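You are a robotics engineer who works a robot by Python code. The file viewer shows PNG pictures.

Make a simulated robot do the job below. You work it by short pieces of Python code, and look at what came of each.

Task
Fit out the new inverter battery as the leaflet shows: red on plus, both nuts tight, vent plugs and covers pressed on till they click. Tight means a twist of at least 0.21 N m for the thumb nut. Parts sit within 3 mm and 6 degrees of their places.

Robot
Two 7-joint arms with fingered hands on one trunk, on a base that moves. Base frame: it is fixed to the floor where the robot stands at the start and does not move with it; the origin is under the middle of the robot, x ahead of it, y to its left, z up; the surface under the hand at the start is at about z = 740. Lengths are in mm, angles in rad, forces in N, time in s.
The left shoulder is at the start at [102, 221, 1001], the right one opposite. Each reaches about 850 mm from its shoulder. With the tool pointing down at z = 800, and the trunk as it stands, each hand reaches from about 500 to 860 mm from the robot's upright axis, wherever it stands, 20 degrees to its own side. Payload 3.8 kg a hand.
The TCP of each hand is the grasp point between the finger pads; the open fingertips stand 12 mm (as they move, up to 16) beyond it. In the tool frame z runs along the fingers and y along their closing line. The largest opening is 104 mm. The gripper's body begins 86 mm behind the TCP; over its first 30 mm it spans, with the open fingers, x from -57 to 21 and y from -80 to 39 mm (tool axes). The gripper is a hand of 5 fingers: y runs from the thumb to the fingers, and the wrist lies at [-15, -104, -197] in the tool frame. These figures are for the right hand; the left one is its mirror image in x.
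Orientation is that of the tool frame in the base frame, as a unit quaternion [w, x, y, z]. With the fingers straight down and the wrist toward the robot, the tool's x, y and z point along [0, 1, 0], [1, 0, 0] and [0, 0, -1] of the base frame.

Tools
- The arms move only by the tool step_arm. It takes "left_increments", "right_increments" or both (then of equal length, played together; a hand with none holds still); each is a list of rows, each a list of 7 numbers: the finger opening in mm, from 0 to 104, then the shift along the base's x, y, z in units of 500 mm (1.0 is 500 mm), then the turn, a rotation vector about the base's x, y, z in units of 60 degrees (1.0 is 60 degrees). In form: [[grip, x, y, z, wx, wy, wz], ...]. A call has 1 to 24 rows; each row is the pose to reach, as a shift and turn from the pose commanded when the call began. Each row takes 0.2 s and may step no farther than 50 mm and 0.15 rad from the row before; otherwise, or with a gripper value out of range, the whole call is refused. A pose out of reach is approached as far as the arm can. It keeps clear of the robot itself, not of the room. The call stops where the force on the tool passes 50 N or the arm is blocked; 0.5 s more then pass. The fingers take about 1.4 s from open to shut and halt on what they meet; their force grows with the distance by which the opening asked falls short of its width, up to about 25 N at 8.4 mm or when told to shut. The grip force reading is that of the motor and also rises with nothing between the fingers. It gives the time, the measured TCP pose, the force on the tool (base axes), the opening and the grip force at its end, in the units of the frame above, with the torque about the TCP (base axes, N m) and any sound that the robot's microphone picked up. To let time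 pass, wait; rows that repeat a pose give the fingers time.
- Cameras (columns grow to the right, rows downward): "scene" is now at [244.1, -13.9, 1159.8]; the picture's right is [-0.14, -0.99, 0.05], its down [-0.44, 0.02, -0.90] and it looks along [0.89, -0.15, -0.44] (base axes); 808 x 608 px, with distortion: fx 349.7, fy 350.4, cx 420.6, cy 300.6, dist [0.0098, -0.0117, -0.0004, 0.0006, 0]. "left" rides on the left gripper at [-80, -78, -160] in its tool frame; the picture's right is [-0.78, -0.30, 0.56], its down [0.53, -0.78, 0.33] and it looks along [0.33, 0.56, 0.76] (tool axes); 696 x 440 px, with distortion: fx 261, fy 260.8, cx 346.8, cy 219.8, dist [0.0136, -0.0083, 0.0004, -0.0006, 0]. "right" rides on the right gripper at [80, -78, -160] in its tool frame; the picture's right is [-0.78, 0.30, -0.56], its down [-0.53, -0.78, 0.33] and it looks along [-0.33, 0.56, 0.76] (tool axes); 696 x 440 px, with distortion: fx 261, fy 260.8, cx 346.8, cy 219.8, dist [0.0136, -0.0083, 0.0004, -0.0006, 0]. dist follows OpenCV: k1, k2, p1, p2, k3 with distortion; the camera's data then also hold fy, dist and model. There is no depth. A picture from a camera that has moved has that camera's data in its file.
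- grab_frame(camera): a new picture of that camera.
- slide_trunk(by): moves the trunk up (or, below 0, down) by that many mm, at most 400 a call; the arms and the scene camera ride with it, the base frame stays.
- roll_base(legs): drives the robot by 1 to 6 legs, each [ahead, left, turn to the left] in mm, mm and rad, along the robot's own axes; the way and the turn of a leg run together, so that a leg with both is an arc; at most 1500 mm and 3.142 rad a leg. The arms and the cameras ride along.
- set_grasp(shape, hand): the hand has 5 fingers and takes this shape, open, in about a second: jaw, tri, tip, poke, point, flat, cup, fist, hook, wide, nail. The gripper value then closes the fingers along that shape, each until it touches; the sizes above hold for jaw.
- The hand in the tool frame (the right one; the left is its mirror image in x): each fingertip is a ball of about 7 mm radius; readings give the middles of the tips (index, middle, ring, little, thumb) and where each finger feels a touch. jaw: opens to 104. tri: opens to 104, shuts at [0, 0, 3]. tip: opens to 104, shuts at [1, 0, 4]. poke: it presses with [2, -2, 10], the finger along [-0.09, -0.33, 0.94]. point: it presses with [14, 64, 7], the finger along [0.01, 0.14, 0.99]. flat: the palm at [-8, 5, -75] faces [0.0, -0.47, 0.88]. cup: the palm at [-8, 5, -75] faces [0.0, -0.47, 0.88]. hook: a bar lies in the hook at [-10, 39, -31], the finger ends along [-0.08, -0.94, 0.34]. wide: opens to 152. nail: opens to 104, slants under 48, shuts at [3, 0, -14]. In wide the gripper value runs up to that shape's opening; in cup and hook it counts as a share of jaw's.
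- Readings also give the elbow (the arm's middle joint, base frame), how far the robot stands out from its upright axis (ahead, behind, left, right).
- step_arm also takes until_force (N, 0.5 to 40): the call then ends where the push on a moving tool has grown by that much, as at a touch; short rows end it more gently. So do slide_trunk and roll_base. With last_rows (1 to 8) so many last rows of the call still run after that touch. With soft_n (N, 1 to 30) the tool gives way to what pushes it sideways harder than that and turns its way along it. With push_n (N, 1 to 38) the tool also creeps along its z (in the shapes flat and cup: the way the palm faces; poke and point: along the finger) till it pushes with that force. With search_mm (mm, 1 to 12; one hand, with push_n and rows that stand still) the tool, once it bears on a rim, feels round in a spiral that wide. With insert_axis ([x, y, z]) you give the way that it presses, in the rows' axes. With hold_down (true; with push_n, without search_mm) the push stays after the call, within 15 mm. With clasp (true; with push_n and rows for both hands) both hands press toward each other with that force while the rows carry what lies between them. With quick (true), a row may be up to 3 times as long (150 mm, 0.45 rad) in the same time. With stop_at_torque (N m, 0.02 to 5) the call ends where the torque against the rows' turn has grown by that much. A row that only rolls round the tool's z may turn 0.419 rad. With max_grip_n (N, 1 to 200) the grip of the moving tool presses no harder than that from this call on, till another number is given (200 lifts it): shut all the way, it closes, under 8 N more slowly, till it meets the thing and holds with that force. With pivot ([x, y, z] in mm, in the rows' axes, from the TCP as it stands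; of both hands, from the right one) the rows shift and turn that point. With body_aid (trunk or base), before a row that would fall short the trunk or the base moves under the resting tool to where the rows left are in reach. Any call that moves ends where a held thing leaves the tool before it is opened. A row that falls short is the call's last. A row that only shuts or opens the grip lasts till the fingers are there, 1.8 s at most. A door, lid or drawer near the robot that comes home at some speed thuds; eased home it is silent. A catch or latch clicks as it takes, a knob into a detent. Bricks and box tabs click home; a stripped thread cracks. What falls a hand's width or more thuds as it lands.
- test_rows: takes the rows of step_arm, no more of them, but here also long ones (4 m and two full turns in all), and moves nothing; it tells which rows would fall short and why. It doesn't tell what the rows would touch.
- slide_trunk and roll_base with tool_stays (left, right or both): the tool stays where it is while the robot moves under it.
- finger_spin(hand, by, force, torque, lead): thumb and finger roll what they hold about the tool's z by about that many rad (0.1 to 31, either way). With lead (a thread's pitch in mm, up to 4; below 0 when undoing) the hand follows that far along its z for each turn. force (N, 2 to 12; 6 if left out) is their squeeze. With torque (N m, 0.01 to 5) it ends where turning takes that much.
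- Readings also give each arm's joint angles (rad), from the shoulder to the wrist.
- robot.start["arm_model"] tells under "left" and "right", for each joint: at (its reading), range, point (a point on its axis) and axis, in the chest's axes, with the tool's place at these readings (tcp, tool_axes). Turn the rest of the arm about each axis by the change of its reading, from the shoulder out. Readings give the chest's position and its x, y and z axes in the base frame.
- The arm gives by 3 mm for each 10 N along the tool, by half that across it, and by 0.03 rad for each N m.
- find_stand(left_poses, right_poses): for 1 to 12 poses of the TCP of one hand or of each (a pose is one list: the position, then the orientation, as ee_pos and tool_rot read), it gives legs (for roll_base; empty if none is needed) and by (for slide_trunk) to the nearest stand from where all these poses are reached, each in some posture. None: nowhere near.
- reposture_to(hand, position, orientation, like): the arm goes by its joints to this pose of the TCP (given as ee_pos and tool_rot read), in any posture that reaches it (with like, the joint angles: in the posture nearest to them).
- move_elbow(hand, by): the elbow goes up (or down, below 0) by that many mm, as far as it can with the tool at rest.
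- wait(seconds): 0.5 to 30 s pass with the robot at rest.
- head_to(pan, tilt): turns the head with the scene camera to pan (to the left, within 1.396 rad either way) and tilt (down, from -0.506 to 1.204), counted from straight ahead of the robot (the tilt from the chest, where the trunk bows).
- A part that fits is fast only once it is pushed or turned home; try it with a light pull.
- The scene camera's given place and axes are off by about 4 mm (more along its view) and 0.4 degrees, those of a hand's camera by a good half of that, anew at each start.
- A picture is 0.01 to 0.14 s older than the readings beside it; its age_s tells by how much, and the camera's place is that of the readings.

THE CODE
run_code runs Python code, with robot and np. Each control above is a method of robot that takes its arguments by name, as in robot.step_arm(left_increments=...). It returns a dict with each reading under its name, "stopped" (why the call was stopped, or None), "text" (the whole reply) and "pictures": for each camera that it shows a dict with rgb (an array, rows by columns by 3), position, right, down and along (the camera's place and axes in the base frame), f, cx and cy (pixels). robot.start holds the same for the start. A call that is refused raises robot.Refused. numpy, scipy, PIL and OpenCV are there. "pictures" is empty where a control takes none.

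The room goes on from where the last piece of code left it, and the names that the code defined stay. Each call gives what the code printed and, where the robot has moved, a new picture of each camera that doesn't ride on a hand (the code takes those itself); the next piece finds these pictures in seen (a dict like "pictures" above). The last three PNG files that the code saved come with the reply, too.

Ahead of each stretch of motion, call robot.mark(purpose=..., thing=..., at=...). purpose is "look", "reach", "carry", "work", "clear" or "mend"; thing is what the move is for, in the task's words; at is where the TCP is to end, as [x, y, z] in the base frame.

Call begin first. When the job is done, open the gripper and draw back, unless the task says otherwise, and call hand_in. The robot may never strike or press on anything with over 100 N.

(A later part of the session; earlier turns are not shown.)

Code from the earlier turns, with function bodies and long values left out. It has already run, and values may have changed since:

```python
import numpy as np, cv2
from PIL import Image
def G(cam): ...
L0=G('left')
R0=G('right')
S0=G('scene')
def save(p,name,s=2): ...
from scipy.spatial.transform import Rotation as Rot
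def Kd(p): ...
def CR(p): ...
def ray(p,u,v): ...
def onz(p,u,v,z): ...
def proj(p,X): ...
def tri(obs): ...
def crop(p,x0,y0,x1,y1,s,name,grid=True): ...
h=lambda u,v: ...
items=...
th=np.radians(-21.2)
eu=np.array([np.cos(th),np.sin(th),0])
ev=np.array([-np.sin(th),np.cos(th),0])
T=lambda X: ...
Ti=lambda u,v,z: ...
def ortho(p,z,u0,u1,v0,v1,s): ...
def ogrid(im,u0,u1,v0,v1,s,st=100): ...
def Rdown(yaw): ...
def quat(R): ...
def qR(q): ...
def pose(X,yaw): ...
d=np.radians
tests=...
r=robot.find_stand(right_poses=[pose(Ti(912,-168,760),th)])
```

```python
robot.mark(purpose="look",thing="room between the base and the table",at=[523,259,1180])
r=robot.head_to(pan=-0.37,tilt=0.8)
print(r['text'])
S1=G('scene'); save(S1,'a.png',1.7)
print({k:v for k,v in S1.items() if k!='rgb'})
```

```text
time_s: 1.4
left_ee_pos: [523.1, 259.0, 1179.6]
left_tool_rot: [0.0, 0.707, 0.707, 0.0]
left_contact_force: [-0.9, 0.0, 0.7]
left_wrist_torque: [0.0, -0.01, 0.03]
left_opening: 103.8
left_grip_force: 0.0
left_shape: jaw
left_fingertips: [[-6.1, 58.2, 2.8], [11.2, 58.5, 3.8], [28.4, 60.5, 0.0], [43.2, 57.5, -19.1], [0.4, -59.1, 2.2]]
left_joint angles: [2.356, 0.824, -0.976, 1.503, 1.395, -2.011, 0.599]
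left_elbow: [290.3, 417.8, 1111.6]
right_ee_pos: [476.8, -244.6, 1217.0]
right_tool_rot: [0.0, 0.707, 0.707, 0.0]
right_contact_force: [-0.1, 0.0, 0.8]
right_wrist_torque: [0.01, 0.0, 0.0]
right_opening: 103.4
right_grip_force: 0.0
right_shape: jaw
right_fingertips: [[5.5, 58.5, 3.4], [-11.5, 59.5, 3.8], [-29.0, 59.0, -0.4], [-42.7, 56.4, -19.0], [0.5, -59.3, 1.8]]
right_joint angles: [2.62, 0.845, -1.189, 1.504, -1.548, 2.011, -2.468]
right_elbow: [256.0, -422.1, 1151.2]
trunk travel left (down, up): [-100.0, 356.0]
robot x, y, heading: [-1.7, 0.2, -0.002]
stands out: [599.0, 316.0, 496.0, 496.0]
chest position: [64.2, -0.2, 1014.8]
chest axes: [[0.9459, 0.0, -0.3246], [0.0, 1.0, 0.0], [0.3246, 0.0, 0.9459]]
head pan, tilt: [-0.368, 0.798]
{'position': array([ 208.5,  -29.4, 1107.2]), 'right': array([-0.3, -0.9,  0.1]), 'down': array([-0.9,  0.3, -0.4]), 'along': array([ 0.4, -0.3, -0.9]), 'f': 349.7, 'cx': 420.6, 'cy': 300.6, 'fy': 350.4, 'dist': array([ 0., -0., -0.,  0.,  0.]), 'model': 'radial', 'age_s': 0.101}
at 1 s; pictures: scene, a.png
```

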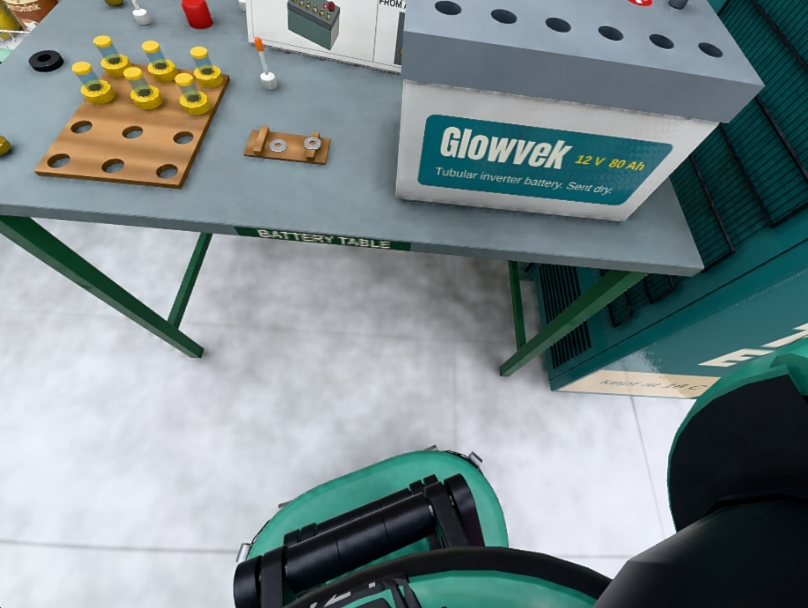

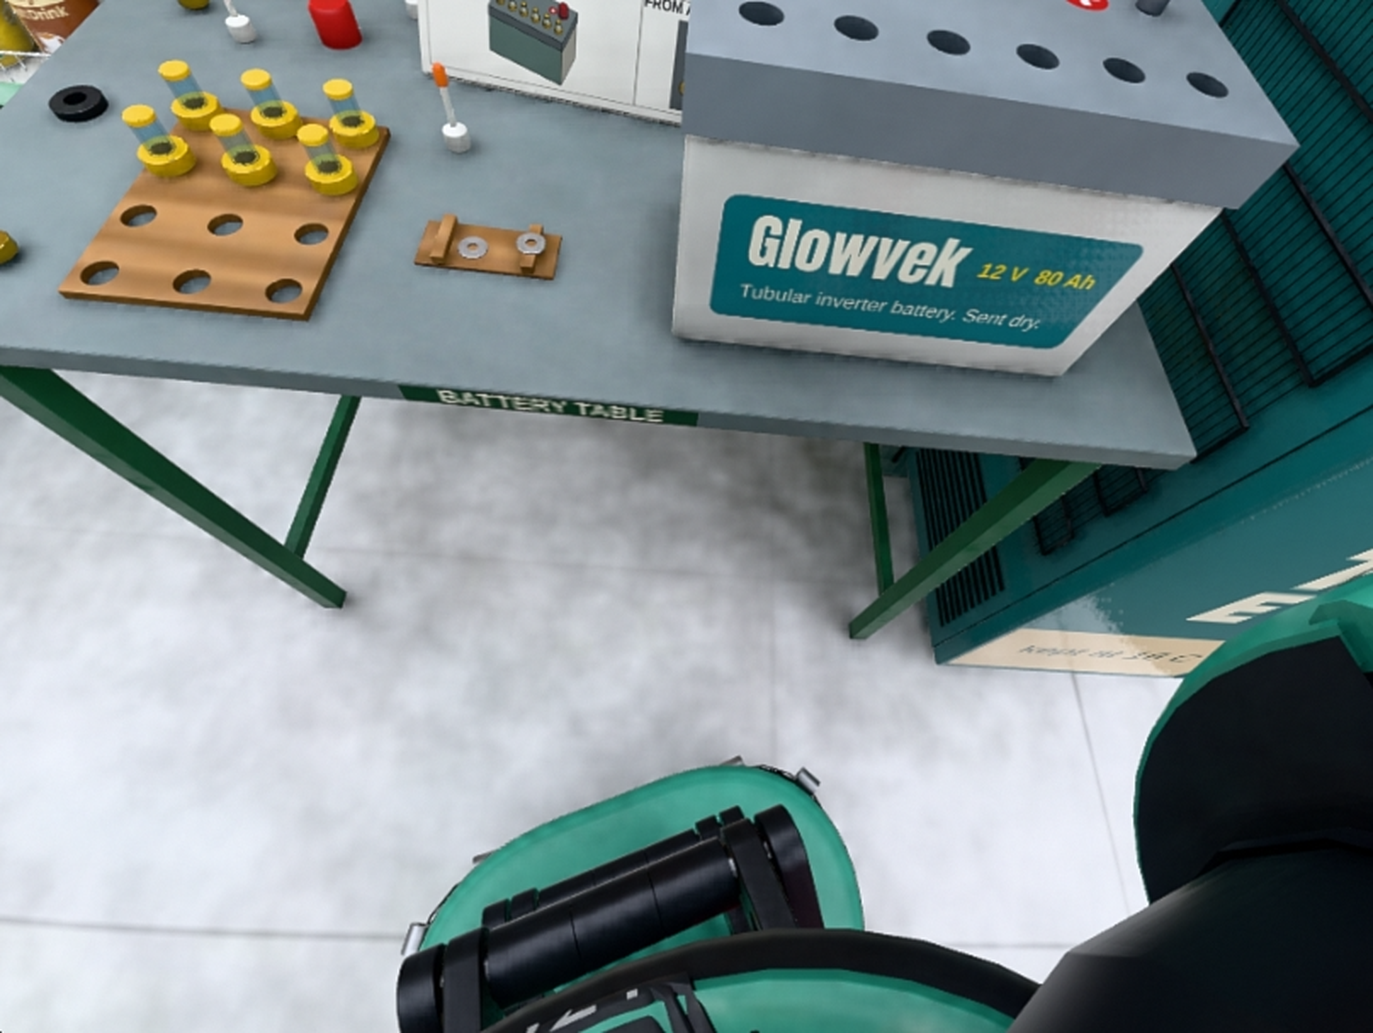

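```python
np.set_printoptions(precision=2,suppress=True,linewidth=160)
for n,uv,z in [('legL',(198,356),0),('legR',(505,374),0),('cooler',(552,390),0),('base fr',(433,447),200),('base fr2',(476,459),200),('base l',(283,503),200),('base l2',(243,548),200),('knee',(455,478),500),('knee',(455,478),600),('knee',(243,562),500),('knee',(243,562),600)]:
    X=onz(S1,*uv,z); print(n,X,T(X))
print(tri([(S1,476,459),(R0,*h(273,850))]), tri([(S1,433,447),(R0,*h(230,793))]))
AM=robot.start['arm_model']
def fk(hand,q,full=False):
    m=AM[hand]; R=np.eye(3); t=np.zeros(3); pts=[];axs=[]
    for i in range(7):
        a=np.array(m['axis'][i]);a=a/np.linalg.norm(a); p=np.array(m['point'][i])
        pts.append(R@p+t); axs.append(R@a)
        Ri=Rot.from_rotvec(a*(q[i]-m['at'][i])).as_matrix()
        t=R@(p-Ri@p)+t; R=R@Ri
    X=R@np.array(m['tcp'])+t; Rt=R@np.array(m['tool_axes']).T
    return (X,Rt,np.array(pts),np.array(axs)) if full else (X,Rt)
from scipy.optimize import least_squares
def ik(hand,X,R,chest,q0,w=0.02):
    cp,cR=chest; Xc=cR.T@(X-cp); Rc=cR.T@R
    rg=np.array(AM[hand]['range']); q=np.clip(np.array(q0,float),rg[:,0]+1e-3,rg[:,1]-1e-3)
    def f(q):
        x,r=fk(hand,q); return np.r_[(x-Xc)/100,Rot.from_matrix(r@Rc.T).as_rotvec()*3,w*(q-q0)]
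    s=least_squares(f,q,bounds=(rg[:,0],rg[:,1]))
    x,r,pts,_=fk(hand,s.x,True)
    return s.x,np.linalg.norm(x-Xc),np.linalg.norm(Rot.from_matrix(r@Rc.T).as_rotvec()),(pts@cR.T+cp)
cp0=np.array([64.2+1.7,-0.2,1014.8]); cR0=np.array(r['chest axes']).T
def chest_at(u,v,hd,cp=cp0,cR=cR0):
    Rz=Rot.from_euler('z',hd).as_matrix(); return (Ti(u,v,0)+Rz@cp,Rz@cR)
print(fk('left',r['left_joint angles'])[0]@cR0.T+r['chest position'])
q0=np.array(r['left_joint angles'])
tg={'bring':(735,585,745),'rring':(985,480,745),'ffl':(1013,552,780),'nut1':(560,560,750),'w':(615,217,750),'minus':(661,4,960),'plus':(661,-235,960),'plusH':(661,-235,1030),'h1':(580,15,1000),'h6':(580,-245,1030)}
for (bu,bv,hd) in [(200,150,0),(230,200,0),(230,250,-15)]:
    print('stand',bu,bv,hd)
    ch=chest_at(bu,bv,th+d(hd))
    for k,t in tg.items():
        ok=[]
        for yaw in range(-120,61,15):
            q,e,er,pts=ik('left',Ti(*t),Rdown(th+d(yaw)),ch,q0,0.005)
            if e<1.5 and er<.01: ok.append(yaw)
        print('  ',k,ok)
```

```text
legL [706.27 380.37   0.  ] [520.92 610.04   0.  ]
legR [ 349.4  -520.06    0.  ] [ 513.82 -358.51    0.  ]
cooler [ 250.8  -648.59    0.  ] [ 468.38 -514.      0.  ]
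base fr [ 219.41 -179.33  200.  ] [269.42 -87.85 200.  ]
base fr2 [ 159.14 -268.8   200.  ] [ 245.57 -193.06  200.  ]
base l [225.26 172.01 200.  ] [147.81 241.83 200.  ]
base l2 [172.67 262.02 200.  ] [ 66.23 306.73 200.  ]
knee [ 162.06 -146.56  500.  ] [204.09 -78.04 500.  ]
knee [ 169.7  -127.27  600.  ] [204.24 -57.28 600.  ]
knee [168.45 168.01 500.  ] [ 96.29 217.55 500.  ]
knee [175.04 135.5  600.  ] [114.2  189.63 600.  ]
(array([ 161.85, -268.45,  190.8 ]), [array([-1.6, -0.9]), array([0. , 1.6])]) (array([ 221.05, -169.75,  244.  ]), [array([-1.3, -0.6]), array([0.2, 1.2])])
[ 522.15  258.78 1180.77]
stand 200 150 0
   bring [-120, -105, -90, -75, -60, -45, -30, -15, 0, 15, 30, 45, 60]
   rring [-15, 0, 15, 30, 45, 60]
   ffl []
   nut1 [-120, -105, -90, -75, -60, -45, -30, -15, 0]
   w [-120, -105, -90, -75, -60, -45, -30, -15, 0, 15, 30, 45, 60]
   minus [-120, -105, -90, -75, -60, -45, -30, -15, 0, 15, 30, 45, 60]
   plus []
   plusH []
   h1 [-120, -105, -90, -75, -60, -45, -30, -15, 0, 15, 30, 45, 60]
   h6 []
stand 230 200 0
   bring [-120, -105, -90, -75, -60, -45, -30, -15, 0, 15, 30, 45, 60]
   rring [-45, -30, -15, 0, 15, 30, 45, 60]
   ffl [-15, 0, 15, 30, 45, 60]
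   nut1 [-120, -105, -90, -75, -60, -45, -30]
   w [-120, -105, -90, -75, -60, -45, -30, -15, 0, 15, 30, 45, 60]
   minus [-120, -105, -90, -75, -60, -45, -30, -15, 0, 15, 30]
   plus []
   plusH []
   h1 [-120, -105, -90, -75, -60, -45, -30, -15, 0, 15, 30, 45]
   h6 []
stand 230 250 -15
   bring [-120, -105, -90, -75, -60, -45, -30, -15, 0, 15, 30, 45, 60]
   rring [-75, -60, -45, -30, -15, 0, 15, 30, 45, 60]
   ffl [-60, -45, -30, -15, 0, 15, 30, 45, 60]
   nut1 [-120, -105, -90, -75]
   w [-120, -105, -90, -75, 15, 30, 45]
   minus [-120, -105, -90, -75, -60, -45, -30, -15, 0, 15, 30, 45, 60]
   plus []
   plusH []
   h1 [-120, -105, -90, -75, -60, -45, -30, -15, 0, 15, 30, 45, 60]
   h6 []
at 1 s; pictures: none, as the robot has not moved
```

```python
robot.mark(purpose="reach",thing="black ring (raise the trunk to working height)",at=[523,259,1330])
r=robot.slide_trunk(by=150)
print(r['text'])
S2=G('scene');L2=G('left');R2=G('right')
save(L2,'l.png');save(R2,'r.png')
print({k:v for k,v in S2.items() if k!='rgb'})
```

```text
time_s: 3.8
left_ee_pos: [522.3, 259.3, 1328.7]
left_tool_rot: [-0.001, 0.707, 0.707, -0.001]
left_contact_force: [0.2, 0.3, -0.3]
left_wrist_torque: [0.01, -0.01, -0.03]
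left_opening: 103.8
left_grip_force: 0.1
left_shape: jaw
left_fingertips: [[-6.1, 58.2, 2.8], [11.2, 58.5, 3.8], [28.4, 60.5, 0.0], [43.2, 57.5, -19.1], [0.4, -59.1, 2.2]]
left_joint angles: [1.946, 0.682, -0.791, 1.368, 1.14, -2.002, 0.475]
left_elbow: [268.9, 390.2, 1253.6]
right_ee_pos: [475.7, -244.3, 1363.6]
right_tool_rot: [-0.001, 0.706, 0.708, -0.002]
right_contact_force: [0.0, -0.8, -0.1]
right_wrist_torque: [0.01, 0.04, -0.01]
right_opening: 103.4
right_grip_force: 0.1
right_shape: jaw
right_fingertips: [[5.5, 58.5, 3.4], [-11.5, 59.5, 3.8], [-29.0, 59.0, -0.4], [-42.7, 56.4, -19.0], [0.5, -59.3, 1.8]]
right_joint angles: [2.229, 0.771, -1.091, 1.41, -1.714, 1.963, -2.548]
right_elbow: [228.5, -405.5, 1305.8]
trunk travel left (down, up): [-250.0, 206.0]
robot x, y, heading: [-1.7, 0.2, -0.002]
stands out: [600.0, 316.0, 467.0, 482.0]
chest position: [4.5, -0.3, 1178.8]
chest axes: [[0.9935, 0.0, -0.1135], [0.0, 1.0, 0.0], [0.1135, 0.0, 0.9935]]
head pan, tilt: [-0.368, 0.799]
{'position': array([ 124.4,  -29.4, 1300.2]), 'right': array([-0.36, -0.93,  0.04]), 'down': array([-0.74,  0.26, -0.62]), 'along': array([ 0.57, -0.25, -0.79]), 'f': 349.7, 'cx': 420.6, 'cy': 300.6, 'fy': 350.4, 'dist': array([ 0.01, -0.01, -0.  ,  0.  ,  0.  ]), 'model': 'radial', 'age_s': 0.106}
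at 4 s; pictures: scene, l.png, r.png
```

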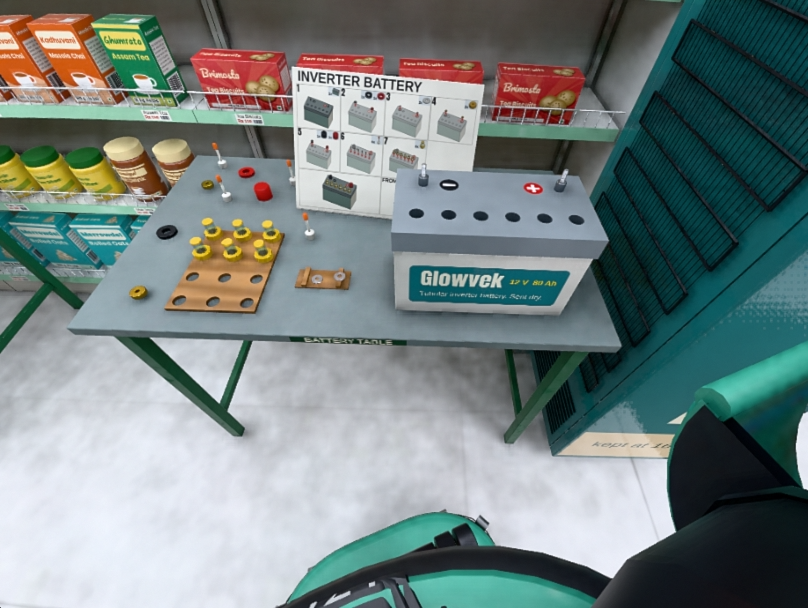

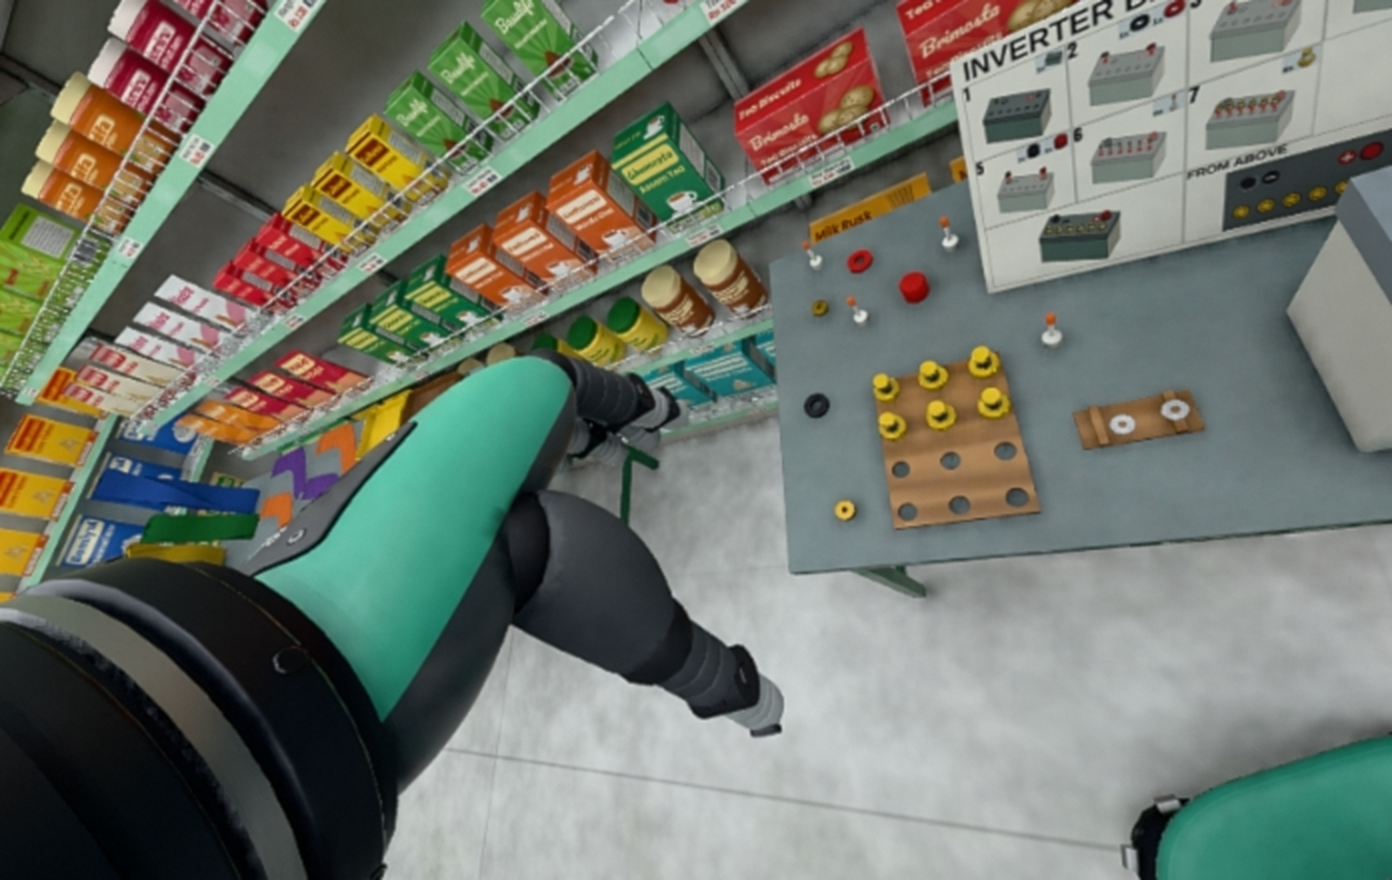

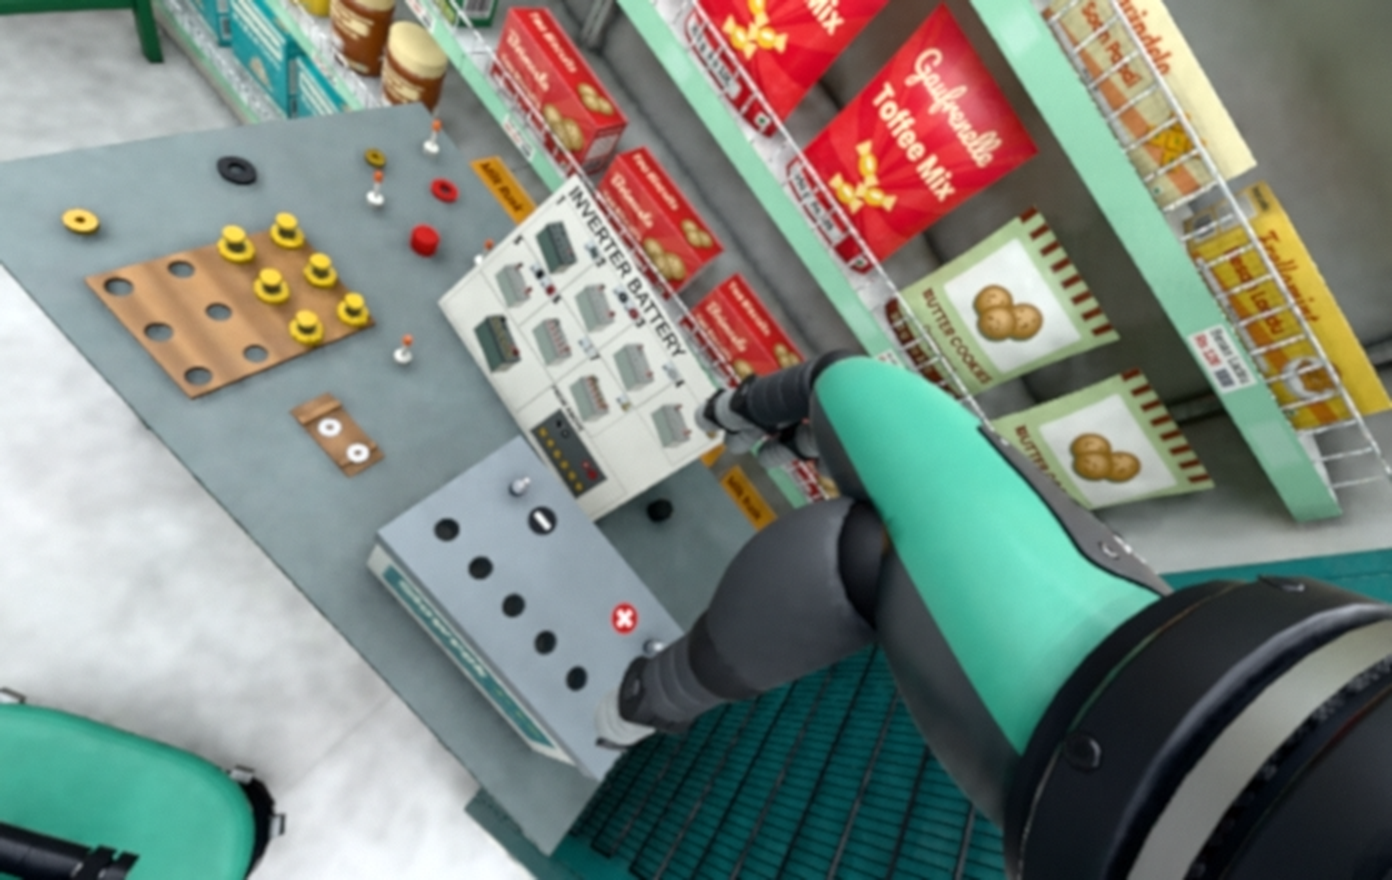

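```python
import time
_A={hn:dict(a=np.array(m['axis'])/np.linalg.norm(m['axis'],axis=1,keepdims=True),p=np.array(m['point']),at=np.array(m['at']),tcp=np.array(m['tcp']),ax=np.array(m['tool_axes']).T,rg=np.array(m['range'])) for hn,m in AM.items()}
def skew(a): return np.array([[0,-a[2],a[1]],[a[2],0,-a[0]],[-a[1],a[0],0]])
for m in _A.values():
    m['K']=[skew(a) for a in m['a']]; m['K2']=[k@k for k in m['K']]
I3=np.eye(3)
def fk(hand,q,full=False):
    m=_A[hand]; R=I3; t=np.zeros(3); pts=np.zeros((7,3));axs=np.zeros((7,3)); dq=q-m['at']; s=np.sin(dq); c=1-np.cos(dq)
    for i in range(7):
        p=m['p'][i]; pts[i]=R@p+t; axs[i]=R@m['a'][i]
        R=R@(I3+s[i]*m['K'][i]+c[i]*m['K2'][i]); t=pts[i]-R@p
    X=R@m['tcp']+t; Rt=R@m['ax']
    return (X,Rt,pts,axs) if full else (X,Rt)
def rv(R): return cv2.Rodrigues(R)[0][:,0]
def ik(hand,X,R,chest,q0,mg=0.08,n=60):
    cp,cR=chest; Xc=cR.T@(X-cp); Rc=cR.T@R; rg=_A[hand]['rg']; lo=rg[:,0]+mg; hi=rg[:,1]-mg; lo[3]=0.45
    q=np.clip(np.array(q0,float),lo,hi)
    for it in range(n):
        x,r_,pts,ax=fk(hand,q,True); e=np.r_[(Xc-x)/250,rv(Rc@r_.T)]
        if np.linalg.norm(e)<1e-3: break
        J=np.vstack([np.cross(ax,x-pts).T/250,ax.T]); free=np.ones(7,bool)
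        for k in range(3):
            Jf=J*free; dq=Jf.T@np.linalg.solve(Jf@Jf.T+2e-3*np.eye(6),e)
            bad=((q<=lo+1e-6)&(dq<0))|((q>=hi-1e-6)&(dq>0))
            if not (bad&free).any(): break
            free&=~bad
        q=np.clip(q+dq*min(1,.4/max(abs(dq).max(),1e-9)),lo,hi)
    return q,np.linalg.norm(Xc-x),np.linalg.norm(e[3:]),pts@cR.T+cp
cp1=np.array([6.2,0,1178.8]); cR1=np.array(r['chest axes']).T
q0=np.array([0.9,0.5,-0.6,1.2,0.8,-1.0,0.3])
tg={'bring':(735,585,745),'rring':(985,480,745),'ffl':(1013,552,790),'nut2':(915,555,745),'nut1':(560,560,750),'w':(615,168,750),'plug':(735,472,780),'minus':(661,4,1000),'plus':(661,-235,950),'h1':(580,15,1030),'h6':(580,-245,1000)}
t0=time.time()
for (bu,bv,hd) in [(200,50,-10),(220,100,-20),(250,100,-30),(300,300,-15),(300,380,-20)]:
    print('stand',bu,bv,hd)
    ch=chest_at(bu,bv,th+d(hd),cp1,cR1)
    for k,t in tg.items():
        ok=[]
        for yaw in range(-120,61,15):
            q,e,er,pts=ik('left',Ti(*t),Rdown(th+d(yaw)),ch,q0)
            if e<1.5 and er<.01: ok.append(yaw)
        print('  ',k,ok)
print(time.time()-t0)
```

```text
stand 200 50 -10
   bring [-45, -30, -15, 0, 15, 30, 45, 60]
   rring []
   ffl []
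   nut2 []
   nut1 [-120, -105, -90, -75, -60, -45, -30, -15, 0, 15, 30, 45, 60]
   w [-120, -105, -90, -75, -60, -45, -30, -15, 0, 15, 30, 45, 60]
   plug [-105, -90, -75, -60, -45, -30, -15, 0, 15, 30, 45, 60]
   minus [-120, -105, -90, -75, -60, -45, -30, -15, 0, 15, 30, 45]
   plus [-120, -105, -90, -75, -60, -45, -30, -15, 0]
   h1 [-120, -105, -90, -75, -60, -45, -30, -15, 0, 15, 30, 45, 60]
   h6 [-120, -105, -90, -75, -60, -45, -30, -15, 0]
stand 220 100 -20
   bring [-90, -75, -60, -30, -15, 0, 15, 30, 45, 60]
   rring [15, 30]
   ffl []
   nut2 [-15, 0, 15, 30, 45, 60]
   nut1 [-120, -105, -90, -75, -60, -45, -30, -15, 0, 15, 30, 45, 60]
   w [-120, -105, -90, -75, -60, -45, -30, -15, 0, 15, 30, 45, 60]
   plug [-120, -105, -90, -75, -60, -45, -30, -15, 0, 15, 30, 45, 60]
   minus [-120, -105, -90, -75, -60, -45, -30, -15, 0, 15, 30, 45]
   plus [-120, -105, -90, -75, -60, -45, -30, -15, 0]
   h1 [-120, -105, -90, -75, -60, -15, 0, 15, 30, 45, 60]
   h6 [-120, -105, -90, -75, -60, -45, -30, -15, 0]
stand 250 100 -30
   bring [-120, -105, -60, -45, -30, -15, 0, 15, 30, 45, 60]
   rring [-30, -15, 0, 15, 30, 45, 60]
   ffl [0, 15, 30, 45, 60]
   nut2 [-30, -15, 0, 15, 30, 45, 60]
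   nut1 [-120, -105, -90, -75, -60, -45, -30, -15, 15, 30, 45, 60]
   w [-120, -105, -90, -75, -60, -45, 15, 30, 45, 60]
   plug [-120, -105, -90, -75, -60, -45, -30, -15, 0, 15, 30, 45, 60]
   minus [-120, -105, -90, -75, -60, -15, 0, 15, 30, 45, 60]
   plus [-120, -105, -90, -75, -60, -45, -30, -15, 30, 45]
   h1 [-120, -105, 15, 30, 45, 60]
   h6 [-120, -105, -90, -75, -60, -45, -30, -15]
stand 300 300 -15
   bring [-120, -105, -90, -75, -60, -45, -30, -15, 0, 15, 30, 45, 60]
   rring [-60, -45, -30, -15, 0, 15, 30, 45, 60]
   ffl [-45, -30, -15, 0, 15, 30, 45, 60]
   nut2 [-90, -75, -60, -45, -30, -15, 0, 15, 30, 45, 60]
   nut1 [-120, -105, -90, -75, -60, -45]
   w [-120, -105, -90, -75, -60, -45, -30, -15, 0, 15, 30, 45]
   plug [-120, -105, -90, -75, -60, -45, -30, -15, 0, 15, 30, 45, 60]
   minus [-120, -105, -90, -75, -60, -45, -30, -15, 0]
   plus []
   h1 [-120, -105, -90, -75, -60, -45, -30, -15, 0]
   h6 []
stand 300 380 -20
   bring [-120, -105, -90, -75, -60, -45, -30, -15, 0, 15, 30, 45, 60]
   rring [-75, -60, -45, -30, -15, 0, 15, 30, 45, 60]
   ffl [-75, -60, -45, -30, -15, 0, 15, 30, 45, 60]
   nut2 [-120, -105, -90, -75, -60, -45, -30, -15, 0, 15, 30, 45, 60]
   nut1 [-120, -105, -90, -75]
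   w [-120, -105, -90, -75, -60, -45, -30, -15, 0, 15, 30]
   plug [-120, -105, -90, -75, -60, -45, -30, -15, 0, 15, 30, 45, 60]
   minus [-120, -105, -90, -75, -60, -45, -30, -15]
   plus []
   h1 [-120, -105, -90, -75, -60, -45, -30]
   h6 []
6.86422324180603
at 4 s; pictures: none, as the robot has not moved
```

```python
ST={'r':r}
def upd(r):
    ST['r']=r; return r
def brief(r,hand='left'):
    t=[l for l in r['text'].split('\n') if not (l.startswith('left_') or l.startswith('right_') or l.split(':')[0] in ('trunk travel left (down, up)','robot x, y, heading','stands out','chest position','chest axes','head pan, tilt','time_s'))]
    X=np.array(r[hand+'_ee_pos']); R=qR(r[hand+'_tool_rot']); y=T(R[:,1]); 
    print(f"t={r['time_s']} {hand} T={T(X)} yaw={np.degrees(np.arctan2(y[1],y[0])):.1f} tilt={np.degrees(np.arccos(min(1,-R[2,2]))):.1f} F={T(np.array(r[hand+'_contact_force']))} M={r[hand+'_wrist_torque']} open={r[hand+'_opening']} gf={r[hand+'_grip_force']} elbow={T(np.array(r[hand+'_elbow']))} q={r[hand+'_joint angles']} stopped={r['stopped']}",t)
    for k in r:
        if 'touch' in k and k.startswith(hand): print('   ',k,r[k])
def leg_to(u,v,hd):
    x,y,h0=ST['r']['robot x, y, heading']; D=Ti(u,v,0)[:2]-[x,y]; dth=th+d(hd)-h0
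    a=-(h0+dth/2); Rm=np.array([[np.cos(a),-np.sin(a)],[np.sin(a),np.cos(a)]]); w=Rm@D/np.sinc(dth/2/np.pi)
    return [float(w[0]),float(w[1]),float(dth)]
def where():
    x,y,h0=ST['r']['robot x, y, heading']; print('base',T(np.array([x,y,0])),np.degrees(h0-th),'chest',ST['r']['chest position'],ST['r']['stands out'])
print(leg_to(220,100,-20))
robot.mark(purpose="reach",thing="black ring (roll up to the table)",at=[805,-135,1329])
r=upd(robot.roll_base(legs=[leg_to(220,100,-20)])); brief(r); brief(r,'right'); where()
L3=G('left');R3=G('right');save(L3,'l.png');save(R3,'r.png')
```

```text
[227.4402307868065, 100.46290601760485, -0.7170756518216638]
t=6.8 left T=[ 798.72  171.55 1327.7 ] yaw=-19.5 tilt=0.2 F=[-0.14  0.91  0.1 ] M=[-0.02, 0.0, 0.0] open=103.8 gf=0.1 elbow=[ 601.71  377.22 1256.3 ] q=[1.948, 0.681, -0.791, 1.367, 1.138, -2.002, 0.475] stopped=None []
t=6.8 right T=[ 586.84 -287.65 1365.9 ] yaw=-19.4 tilt=0.2 F=[ 0.31 -0.52 -0.5 ] M=[-0.02, 0.05, -0.01] open=103.4 gf=0.1 elbow=[ 301.66 -355.47 1305.5 ] q=[2.231, 0.77, -1.091, 1.408, -1.714, 1.963, -2.548] stopped=None []
base [218.87 104.09   0.  ] -19.422707674775364 chest [243.9, 13.6, 1178.2] [600.0, 354.0, 467.0, 482.0]
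at 7 s; pictures: scene, l.png, r.png
```

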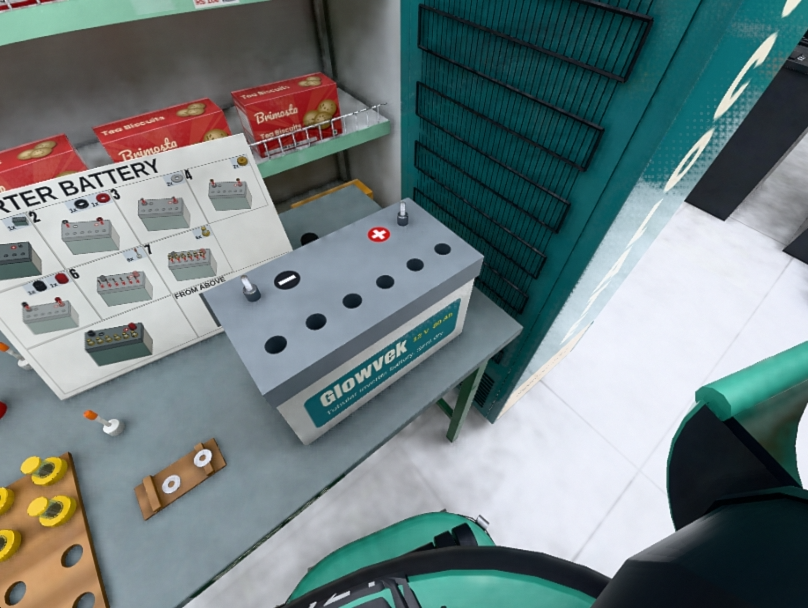

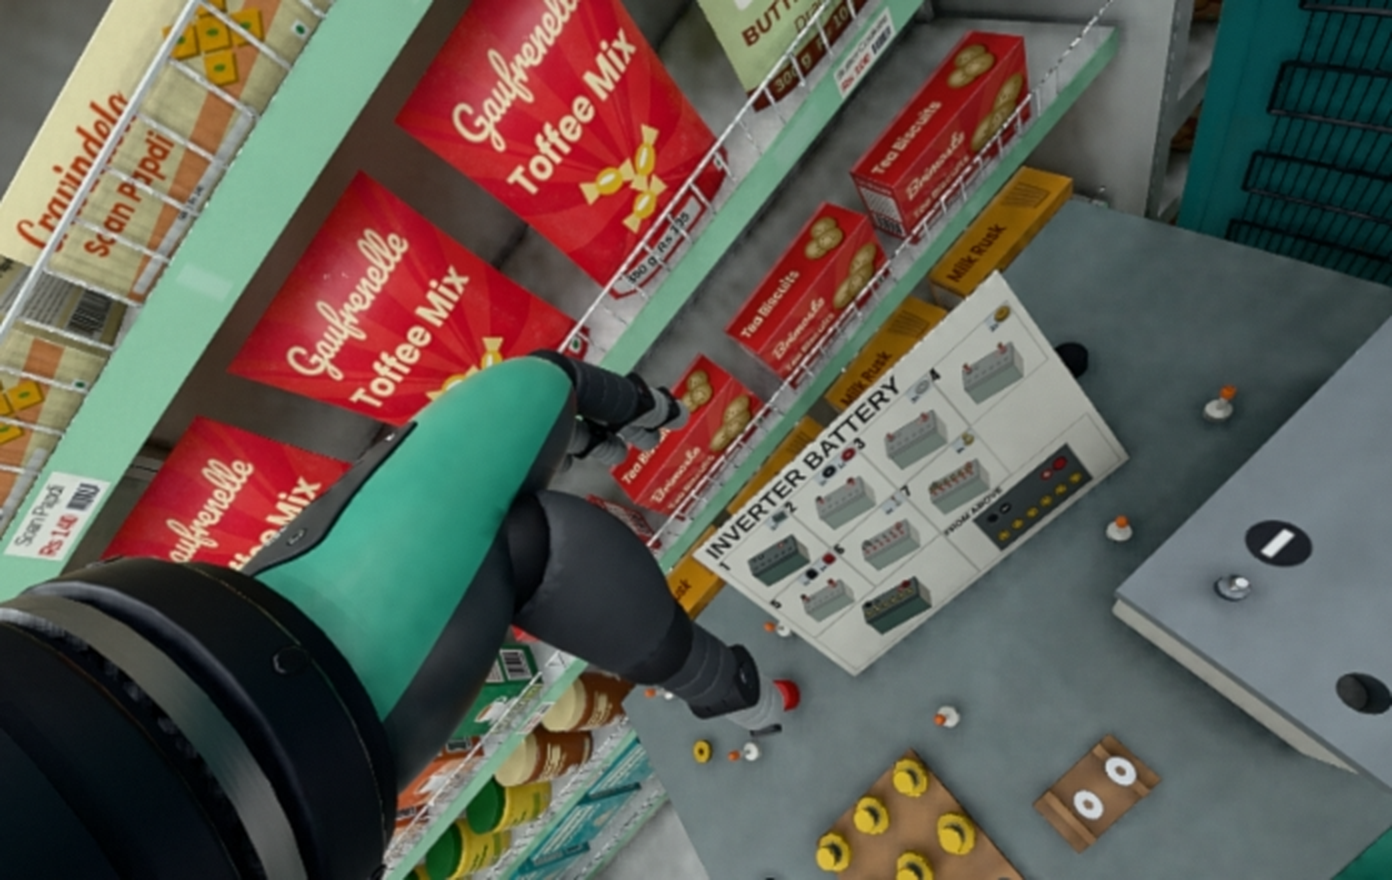

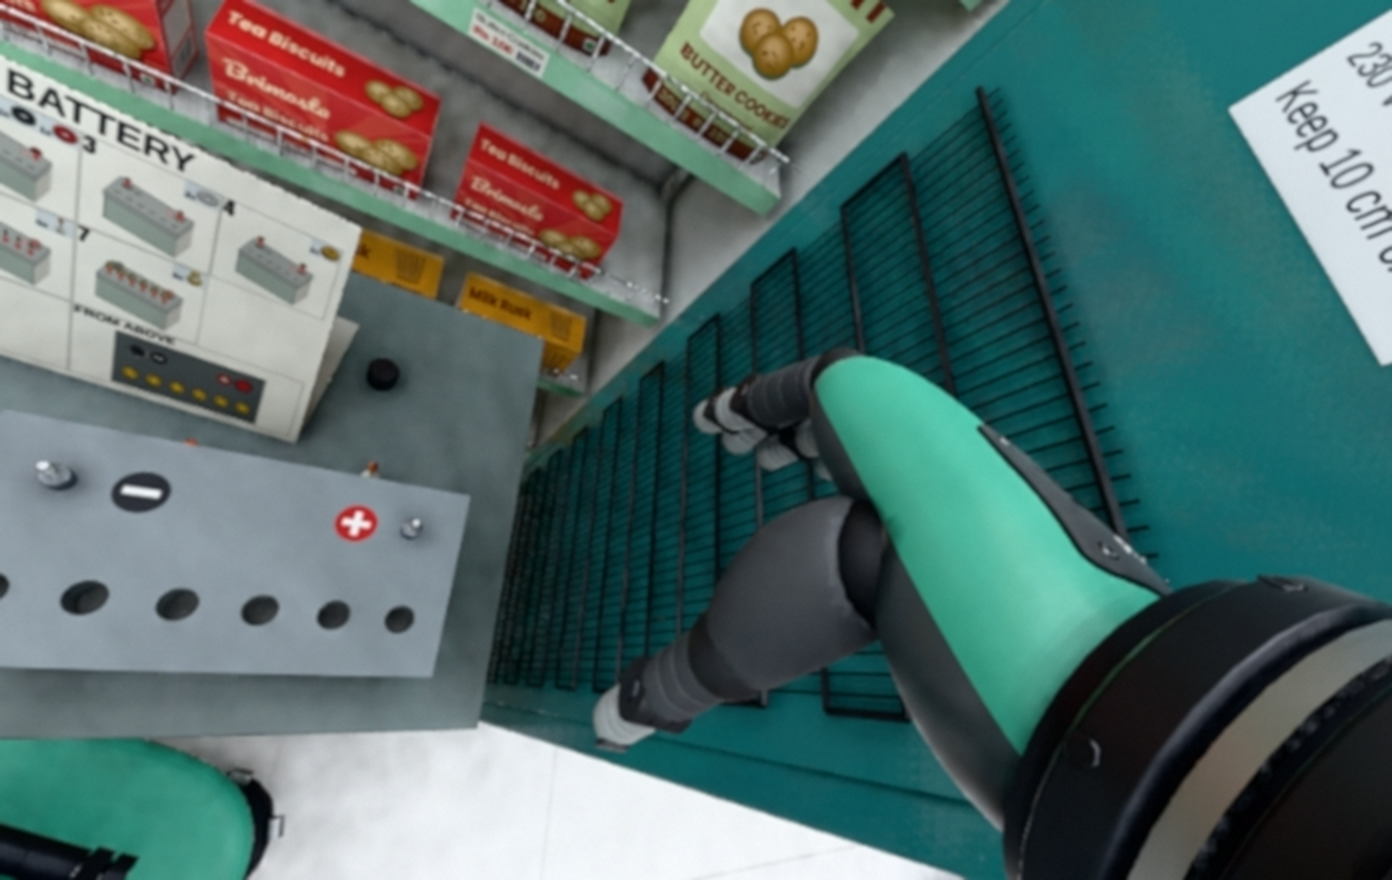

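```python
from scipy.ndimage import map_coordinates
CAL={'scene':np.zeros(6),'left':np.zeros(6),'right':np.zeros(6)}
PICS={}
def reg(name,p,cam):
    p['cam']=cam; p['name']=name; p['pos0']=np.array(p['position'],float); 
    U,_,Vt=np.linalg.svd(np.stack([p['right'],p['down'],p['along']],1)); p['R0']=U@Vt
    PICS[name]=p; applycal(p); return p
def applycal(p):
    c=CAL[p['cam']]; R=p['R0']@Rot.from_rotvec(c[3:]).as_matrix(); p['position']=p['pos0']+p['R0']@c[:3]
    p['right'],p['down'],p['along']=R.T
S3=G('scene')
for n in ['S0','S1','S2','S3','L0','L2','L3','R0','R2','R3']: reg(n,globals()[n],{'S':'scene','L':'left','R':'right'}[n[0]])
CNT={'n':3}
def G(cam):
    p=robot.grab_frame(camera=cam)['pictures'][cam]; CNT['n']+=1
    p['rd']=ST['r']; return reg(cam[0].upper()+str(CNT['n']),p,cam)
def fitcirc(p,X,r,dr=None,angs=None,free_r=True,it=3):
    X=np.array(X,float); dr=dr or r*0.45; img=p['rgb'].astype('f4')
    A=np.linspace(0,2*np.pi,72,endpoint=False) if angs is None else angs
    H,W=img.shape[:2]
    for k in range(it):
        rs=np.linspace(r-dr,r+dr,41); P=X+np.stack([np.cos(A)[:,None]*rs,np.sin(A)[:,None]*rs,0*A[:,None]*rs],-1)
        uv=proj(p,P.reshape(-1,3)).reshape(len(A),len(rs),2)
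        if uv[...,0].min()<1 or uv[...,0].max()>W-2 or uv[...,1].min()<1 or uv[...,1].max()>H-2: return None
        s=cv2.remap(img,uv[...,0].astype('f4'),uv[...,1].astype('f4'),cv2.INTER_CUBIC)
        s=cv2.GaussianBlur(s,(7,1),1.5,borderType=cv2.BORDER_REPLICATE)
        g=np.linalg.norm(np.gradient(s,axis=1),axis=2); j=g[:,1:-1].argmax(1)+1; ii=np.arange(len(A))
        # centroid of the gradient peak
        w=np.clip(g-0.5*g[ii,j][:,None],0,None)*(abs(np.arange(41)[None]-j[:,None])<9); re=(w*rs).sum(1)/(w.sum(1)+1e-9)
        E=X[:2]+np.stack([np.cos(A),np.sin(A)],1)*re[:,None]
        f=lambda z: np.linalg.norm(E-z[:2],axis=1)-(z[2] if free_r else r)
        sol=least_squares(f,np.r_[X[:2],r],loss='cauchy',f_scale=0.4); X[:2]=sol.x[:2]
        if free_r: r=sol.x[2]
        dr=max(dr*0.75,min(dr,2.5))
    return X,r,np.median(abs(f(sol.x)))
LM={}; LR={}
for i in range(6): LM[f'h{i+1}']=Ti(580,15-51.7*i,946); LR[f'h{i+1}']=11.7
LM['minus']=np.array([602,-277.7,946.]);LM['plus']=np.array([549.3,-417,946.]);LR['minus']=LR['plus']=16
for i,u in enumerate((543,606)):
    for j,v in enumerate((340,405,470)): LM[f't{i}{j}']=Ti(u,v,747); LR[f't{i}{j}']=11.5
LM['w1']=np.array([647.4,-18.3,747]);LM['w2']=np.array([633.7,-63.1,754]);LR['w1']=LR['w2']=11
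OBS={}
def visible(p,X):
    Xc=(X-p['position'])@CR(p)
    if Xc[2]<30 or abs(Xc[0]/Xc[2])>1.4 or abs(Xc[1]/Xc[2])>1: return False
    return True
def harvest(p,names=None,tol=0.5,dr=None,verbose=True,maxshift=7):
    out=[]
    for k in names or LR:
        if not visible(p,LM[k]): continue
        f=fitcirc(p,LM[k],LR[k],dr=dr,it=4)
        if f is None: continue
        X,rr,e=f
        if e<tol and abs(rr-LR[k])<1.3 and np.linalg.norm(X-LM[k])<maxshift:
            OBS[(p['name'],k)]=proj(p,X); out.append(f"{k}:{np.round(T(X)-T(LM[k]),1)[:2]} r{rr:.1f} e{e:.2f}")
    if verbose: print(p['name'],'; '.join(out))
for p in PICS.values(): harvest(p,dr=7,maxshift=10)
```

```text
S0 h1:[ 2.1 -1.6] r12.0 e0.13; h2:[ 1.4 -1.6] r12.1 e0.10; h3:[ 0.6 -1.5] r12.2 e0.11; h4:[-0.1 -1.2] r12.1 e0.15; h5:[-0.9 -1. ] r12.1 e0.14; minus:[ 2.  -1.6] r16.6 e0.22; plus:[-1.6 -0.5] r16.5 e0.19; t00:[2.3 0.1] r12.5 e0.12; t01:[2.9 0.6] r12.6 e0.10; t02:[3.9 1.3] r12.5 e0.12; t10:[ 1.4 -0.4] r12.5 e0.13; t11:[2.3 0.1] r12.5 e0.13; t12:[3.2 0.7] r12.4 e0.21; w1:[ 2.  -1.2] r11.7 e0.29; w2:[ 1.6 -1.8] r12.0 e0.29
S1 h2:[ 3.3 -3.5] r12.2 e0.09; h3:[ 3.  -3.9] r12.2 e0.09; h4:[ 2.9 -4.2] r12.2 e0.09; h5:[ 2.8 -4.7] r12.2 e0.14; h6:[ 2.4 -5.3] r12.3 e0.14; t00:[ 2.4 -2.5] r12.5 e0.14; t01:[ 2.9 -2.6] r12.4 e0.09; t02:[ 3.2 -2.7] r12.4 e0.09; t10:[ 1.6 -3.1] r12.4 e0.11; t11:[ 2.  -3.1] r12.4 e0.12; t12:[ 2.6 -3.1] r12.5 e0.09; w1:[ 1.9 -3.6] r12.0 e0.33; w2:[ 2.4 -4.1] r11.8 e0.34
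S2 h1:[ 3.4 -3.1] r12.0 e0.12; h2:[ 2.7 -3.1] r12.0 e0.11; h3:[ 2.4 -3.2] r12.0 e0.17; h4:[ 2.2 -3.3] r12.0 e0.15; h5:[ 1.8 -3.5] r12.1 e0.21; h6:[ 1.1 -3.6] r12.1 e0.15; minus:[ 3.2 -3.2] r16.5 e0.15; plus:[ 1.1 -2.7] r16.4 e0.31; t00:[ 2.2 -3.2] r12.4 e0.20; t01:[ 2.8 -3. ] r12.6 e0.16; t02:[ 3.6 -3.1] r12.4 e0.18; t10:[ 1.2 -3.6] r12.3 e0.14; t11:[ 2.3 -3.8] r12.3 e0.15; t12:[ 2.7 -3.6] r12.2 e0.18; w1:[ 2.5 -3.8] r11.5 e0.48; w2:[ 2.2 -4.4] r11.5 e0.33
S3 h1:[ 4.8 -2. ] r12.2 e0.08; h2:[ 4.4 -2.1] r12.2 e0.09; h3:[ 3.9 -2.3] r12.2 e0.09; h4:[ 3.5 -2.5] r12.2 e0.08; h5:[ 3.  -2.8] r12.2 e0.13; h6:[ 2.5 -3.1] r12.2 e0.11; plus:[ 2.2 -2. ] r16.4 e0.15; t10:[ 2.1 -1.8] r12.5 e0.07; w1:[ 3.8 -2. ] r11.5 e0.12; w2:[ 3.4 -2.8] r11.8 e0.11
L0 t00:[1.2 0.7] r12.6 e0.18; t01:[1.5 0.6] r12.6 e0.18; t02:[1.8 0.6] r12.7 e0.22; t10:[0.2 0.5] r12.4 e0.18; t11:[0.4 0.4] r12.5 e0.16; t12:[0.8 0.5] r12.5 e0.20; w1:[2.6 1.6] r11.5 e0.19; w2:[2.4 0.8] r11.8 e0.13
L2 t00:[3.1 3.3] r12.4 e0.19; t01:[3.4 3.6] r12.7 e0.23; t02:[3.9 3.7] r12.8 e0.18; t10:[2.3 3.4] r12.5 e0.15; t11:[2.7 3.6] r12.6 e0.25; t12:[2.9 3.5] r12.2 e0.17; w1:[5.  4.2] r11.5 e0.27; w2:[4.7 3.3] r11.6 e0.17
L3 w2:[ 6.4 -0.7] r11.7 e0.10
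R0 h1:[0.8 1.1] r11.6 e0.18; h2:[0.4 1. ] r11.4 e0.21; h3:[0.4 1.3] r11.5 e0.30; h4:[0.  1.3] r11.6 e0.22; h6:[0.1 2.6] r12.2 e0.48; minus:[0.5 1.9] r16.0 e0.30; t00:[-3.7  3.4] r12.3 e0.22; t01:[-3.7  3.3] r12.4 e0.24; t02:[-3.4  3.7] r12.4 e0.23; t10:[-4.5  3.2] r12.3 e0.27; t11:[-4.5  3.2] r12.1 e0.24; t12:[-4.5  3.6] r12.1 e0.30; w1:[-2.1  2.5] r11.8 e0.37; w2:[-2.3  1.8] r12.0 e0.25
R2 h1:[2.4 0.4] r11.4 e0.23; h2:[2.5 0.6] r11.4 e0.28; h3:[2.5 0.2] r11.3 e0.28; h4:[2.1 0.6] r11.3 e0.35; h5:[1.9 0.5] r11.4 e0.30; minus:[2.7 1.2] r16.2 e0.33; t00:[-2.6  2.5] r12.3 e0.25; t01:[-2.6  2.6] r12.4 e0.28; t02:[-2.2  3.1] r12.3 e0.34; t10:[-3.7  2.5] r12.5 e0.30; t11:[-3.6  2.9] r12.4 e0.33; t12:[-3.1  3. ] r12.1 e0.38; w1:[-0.3  2.3] r11.8 e0.42; w2:[-0.6  1.1] r12.0 e0.38
R3 h2:[4.2 2.7] r12.0 e0.09; h3:[4.1 2.4] r12.0 e0.14; h4:[4.  2.2] r11.8 e0.15; h5:[3.9 2.2] r11.7 e0.18; h6:[3.6 2.2] r11.7 e0.19
at 7 s; pictures: none, as the robot has not moved
```

```python
from scipy.sparse import lil_matrix
ZPRI={}   # name -> (z,sigma)
GROUPZ={'top':[f'h{i}' for i in range(1,7)]+['minus','plus'],'tray':[f't{i}{j}' for i in range(2) for j in range(3)]}
def fastproj(pos,R,p,X):
    Xc=(X-pos)@R; x=Xc[:,0]/Xc[:,2]; y=Xc[:,1]/Xc[:,2]; k1,k2,p1,p2,_=p['dist']; r2=x*x+y*y; f=1+k1*r2+k2*r2*r2
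    return np.stack([(x*f+2*p1*x*y+p2*(r2+2*x*x))*p['f']+p['cx'],(y*f+p1*(r2+2*y*y)+2*p2*x*y)*p['fy']+p['cy']],1)
PN={}
def bundle(sp=0.3,sr=0.0012,spx=0.2,verbose=True):
    names=sorted({k for _,k in OBS}); pn=sorted({n for n,_ in OBS}); cams=['scene','left','right']
    ix={k:i for i,k in enumerate(names)}; per={n:[k for m,k in OBS if m==n] for n in pn}
    x0=np.r_[np.concatenate([CAL[c] for c in cams]),np.concatenate([LM[k] for k in names]),np.concatenate([PN.get(n,np.zeros(6)) for n in pn])]
    o1=18;o2=18+3*len(names); sc=np.array([sp]*3+[sr]*3)
    def f(x,det=False):
        P=x[o1:o2].reshape(-1,3); res=[]; D={}
        for i,n in enumerate(pn):
            p=PICS[n]; c=x[6*cams.index(p['cam']):][:6]+x[o2+6*i:o2+6*i+6]
            R=p['R0']@cv2.Rodrigues(c[3:])[0]; pos=p['pos0']+p['R0']@c[:3]
            e=fastproj(pos,R,p,P[[ix[k] for k in per[n]]])-np.array([OBS[(n,k)] for k in per[n]]); D[n]=e
            res.append(e.ravel()/spx)
        if det: return D
        res.append((x[o2:].reshape(-1,6)/sc).ravel())
        res.append(x[:18]/np.r_[3,3,5,[.005]*3,[2]*3,[.003]*3,[2]*3,[.003]*3])
        for g in GROUPZ.values():
            z=np.array([P[ix[k],2] for k in g if k in ix]); res.append((z-z.mean())/0.05)
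        res.append(np.array([(P[ix[k],2]-z)/s for k,(z,s) in ZPRI.items() if k in ix]))
        res.append(((P-P0)/30).ravel())
        return np.concatenate(res)
    P0=x0[o1:o2].reshape(-1,3).copy()
    s=least_squares(f,x0,loss='soft_l1',f_scale=2,x_scale='jac',max_nfev=25); x=s.x
    for i,c in enumerate(cams): CAL[c]=x[6*i:6*i+6].copy()
    for k in names: LM[k]=x[o1+3*ix[k]:][:3].copy()
    for i,n in enumerate(pn): PN[n]=x[o2+6*i:][:6].copy()
    for p in PICS.values(): applycal(p)
    if verbose:
        cov=np.linalg.inv(s.jac.T@s.jac); sd=np.sqrt(np.diag(cov))
        for i,c in enumerate(cams): print(c,CAL[c][:3],np.degrees(CAL[c][3:]),'sd',sd[6*i:6*i+3],np.degrees(sd[6*i+3:6*i+6]))
        D=f(x,True)
        if verbose>1:
            for n in pn: print(n,len(D[n]),'rms %.2f'%np.sqrt((D[n]**2).mean()),PN[n][:3],np.degrees(PN[n][3:]))
        print('; '.join(f"{k} {np.round(T(LM[k]),1)}" for k in names))
bundle(verbose=2)
```

```text
scene [ 1.56 -0.42  0.5 ] [-0.03 -0.29 -0.28] sd [0.77 0.61 0.79] [0.07 0.07 0.08]
left [ 0.32  0.23 -1.68] [-0.11  0.21 -0.01] sd [1.5  1.51 1.38] [0.13 0.14 0.1 ]
right [ 1.01 -1.07  0.36] [-0.13  0.26 -0.11] sd [1.03 1.05 1.03] [0.1  0.1  0.09]
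L0 8 rms 0.03 [-0.14 -0.07  0.02] [ 0.04 -0.09 -0.02]
L2 8 rms 0.05 [ 0.12  0.06 -0.03] [-0.04  0.1   0.02]
L3 1 rms 0.02 [ 0.02  0.02 -0.03] [-0.02  0.02  0.  ]
R0 14 rms 0.10 [ 0.39 -0.05 -0.13] [ 0.03  0.06 -0.03]
R2 14 rms 0.08 [-0.43 -0.05  0.09] [-0.03 -0.06  0.05]
R3 5 rms 0.04 [0.04 0.07 0.05] [-0.02  0.03 -0.04]
S0 15 rms 0.05 [0.02 0.07 0.13] [-0.02  0.   -0.01]
S1 13 rms 0.05 [-0.2  -0.18  0.17] [ 0.03 -0.03 -0.03]
S2 16 rms 0.07 [ 0.22  0.   -0.65] [ 0.02 -0.01  0.03]
S3 10 rms 0.04 [-0.02  0.1   0.16] [-0.02  0.02 -0.01]
h1 [584.3  13.7 945.4]; h2 [584.1 -38.2 945.4]; h3 [584.  -90.1 945.4]; h4 [ 583.9 -142.   945.4]; h5 [ 583.8 -193.8  945.4]; h6 [ 583.6 -245.6  945.4]; minus [666.4 -42.2 945.4]; plus [ 665.9 -190.8  945.4]; t00 [542.5 338.4 748.5]; t01 [542.7 403.3 748.5]; t02 [543.  468.3 748.5]; t10 [604.4 338.3 748.5]; t11 [604.6 403.2 748.5]; t12 [604.9 468.1 748.5]; w1 [612.1 216.2 746.4]; w2 [615.1 168.6 754. ]
at 7 s; pictures: none, as the robot has not moved
```

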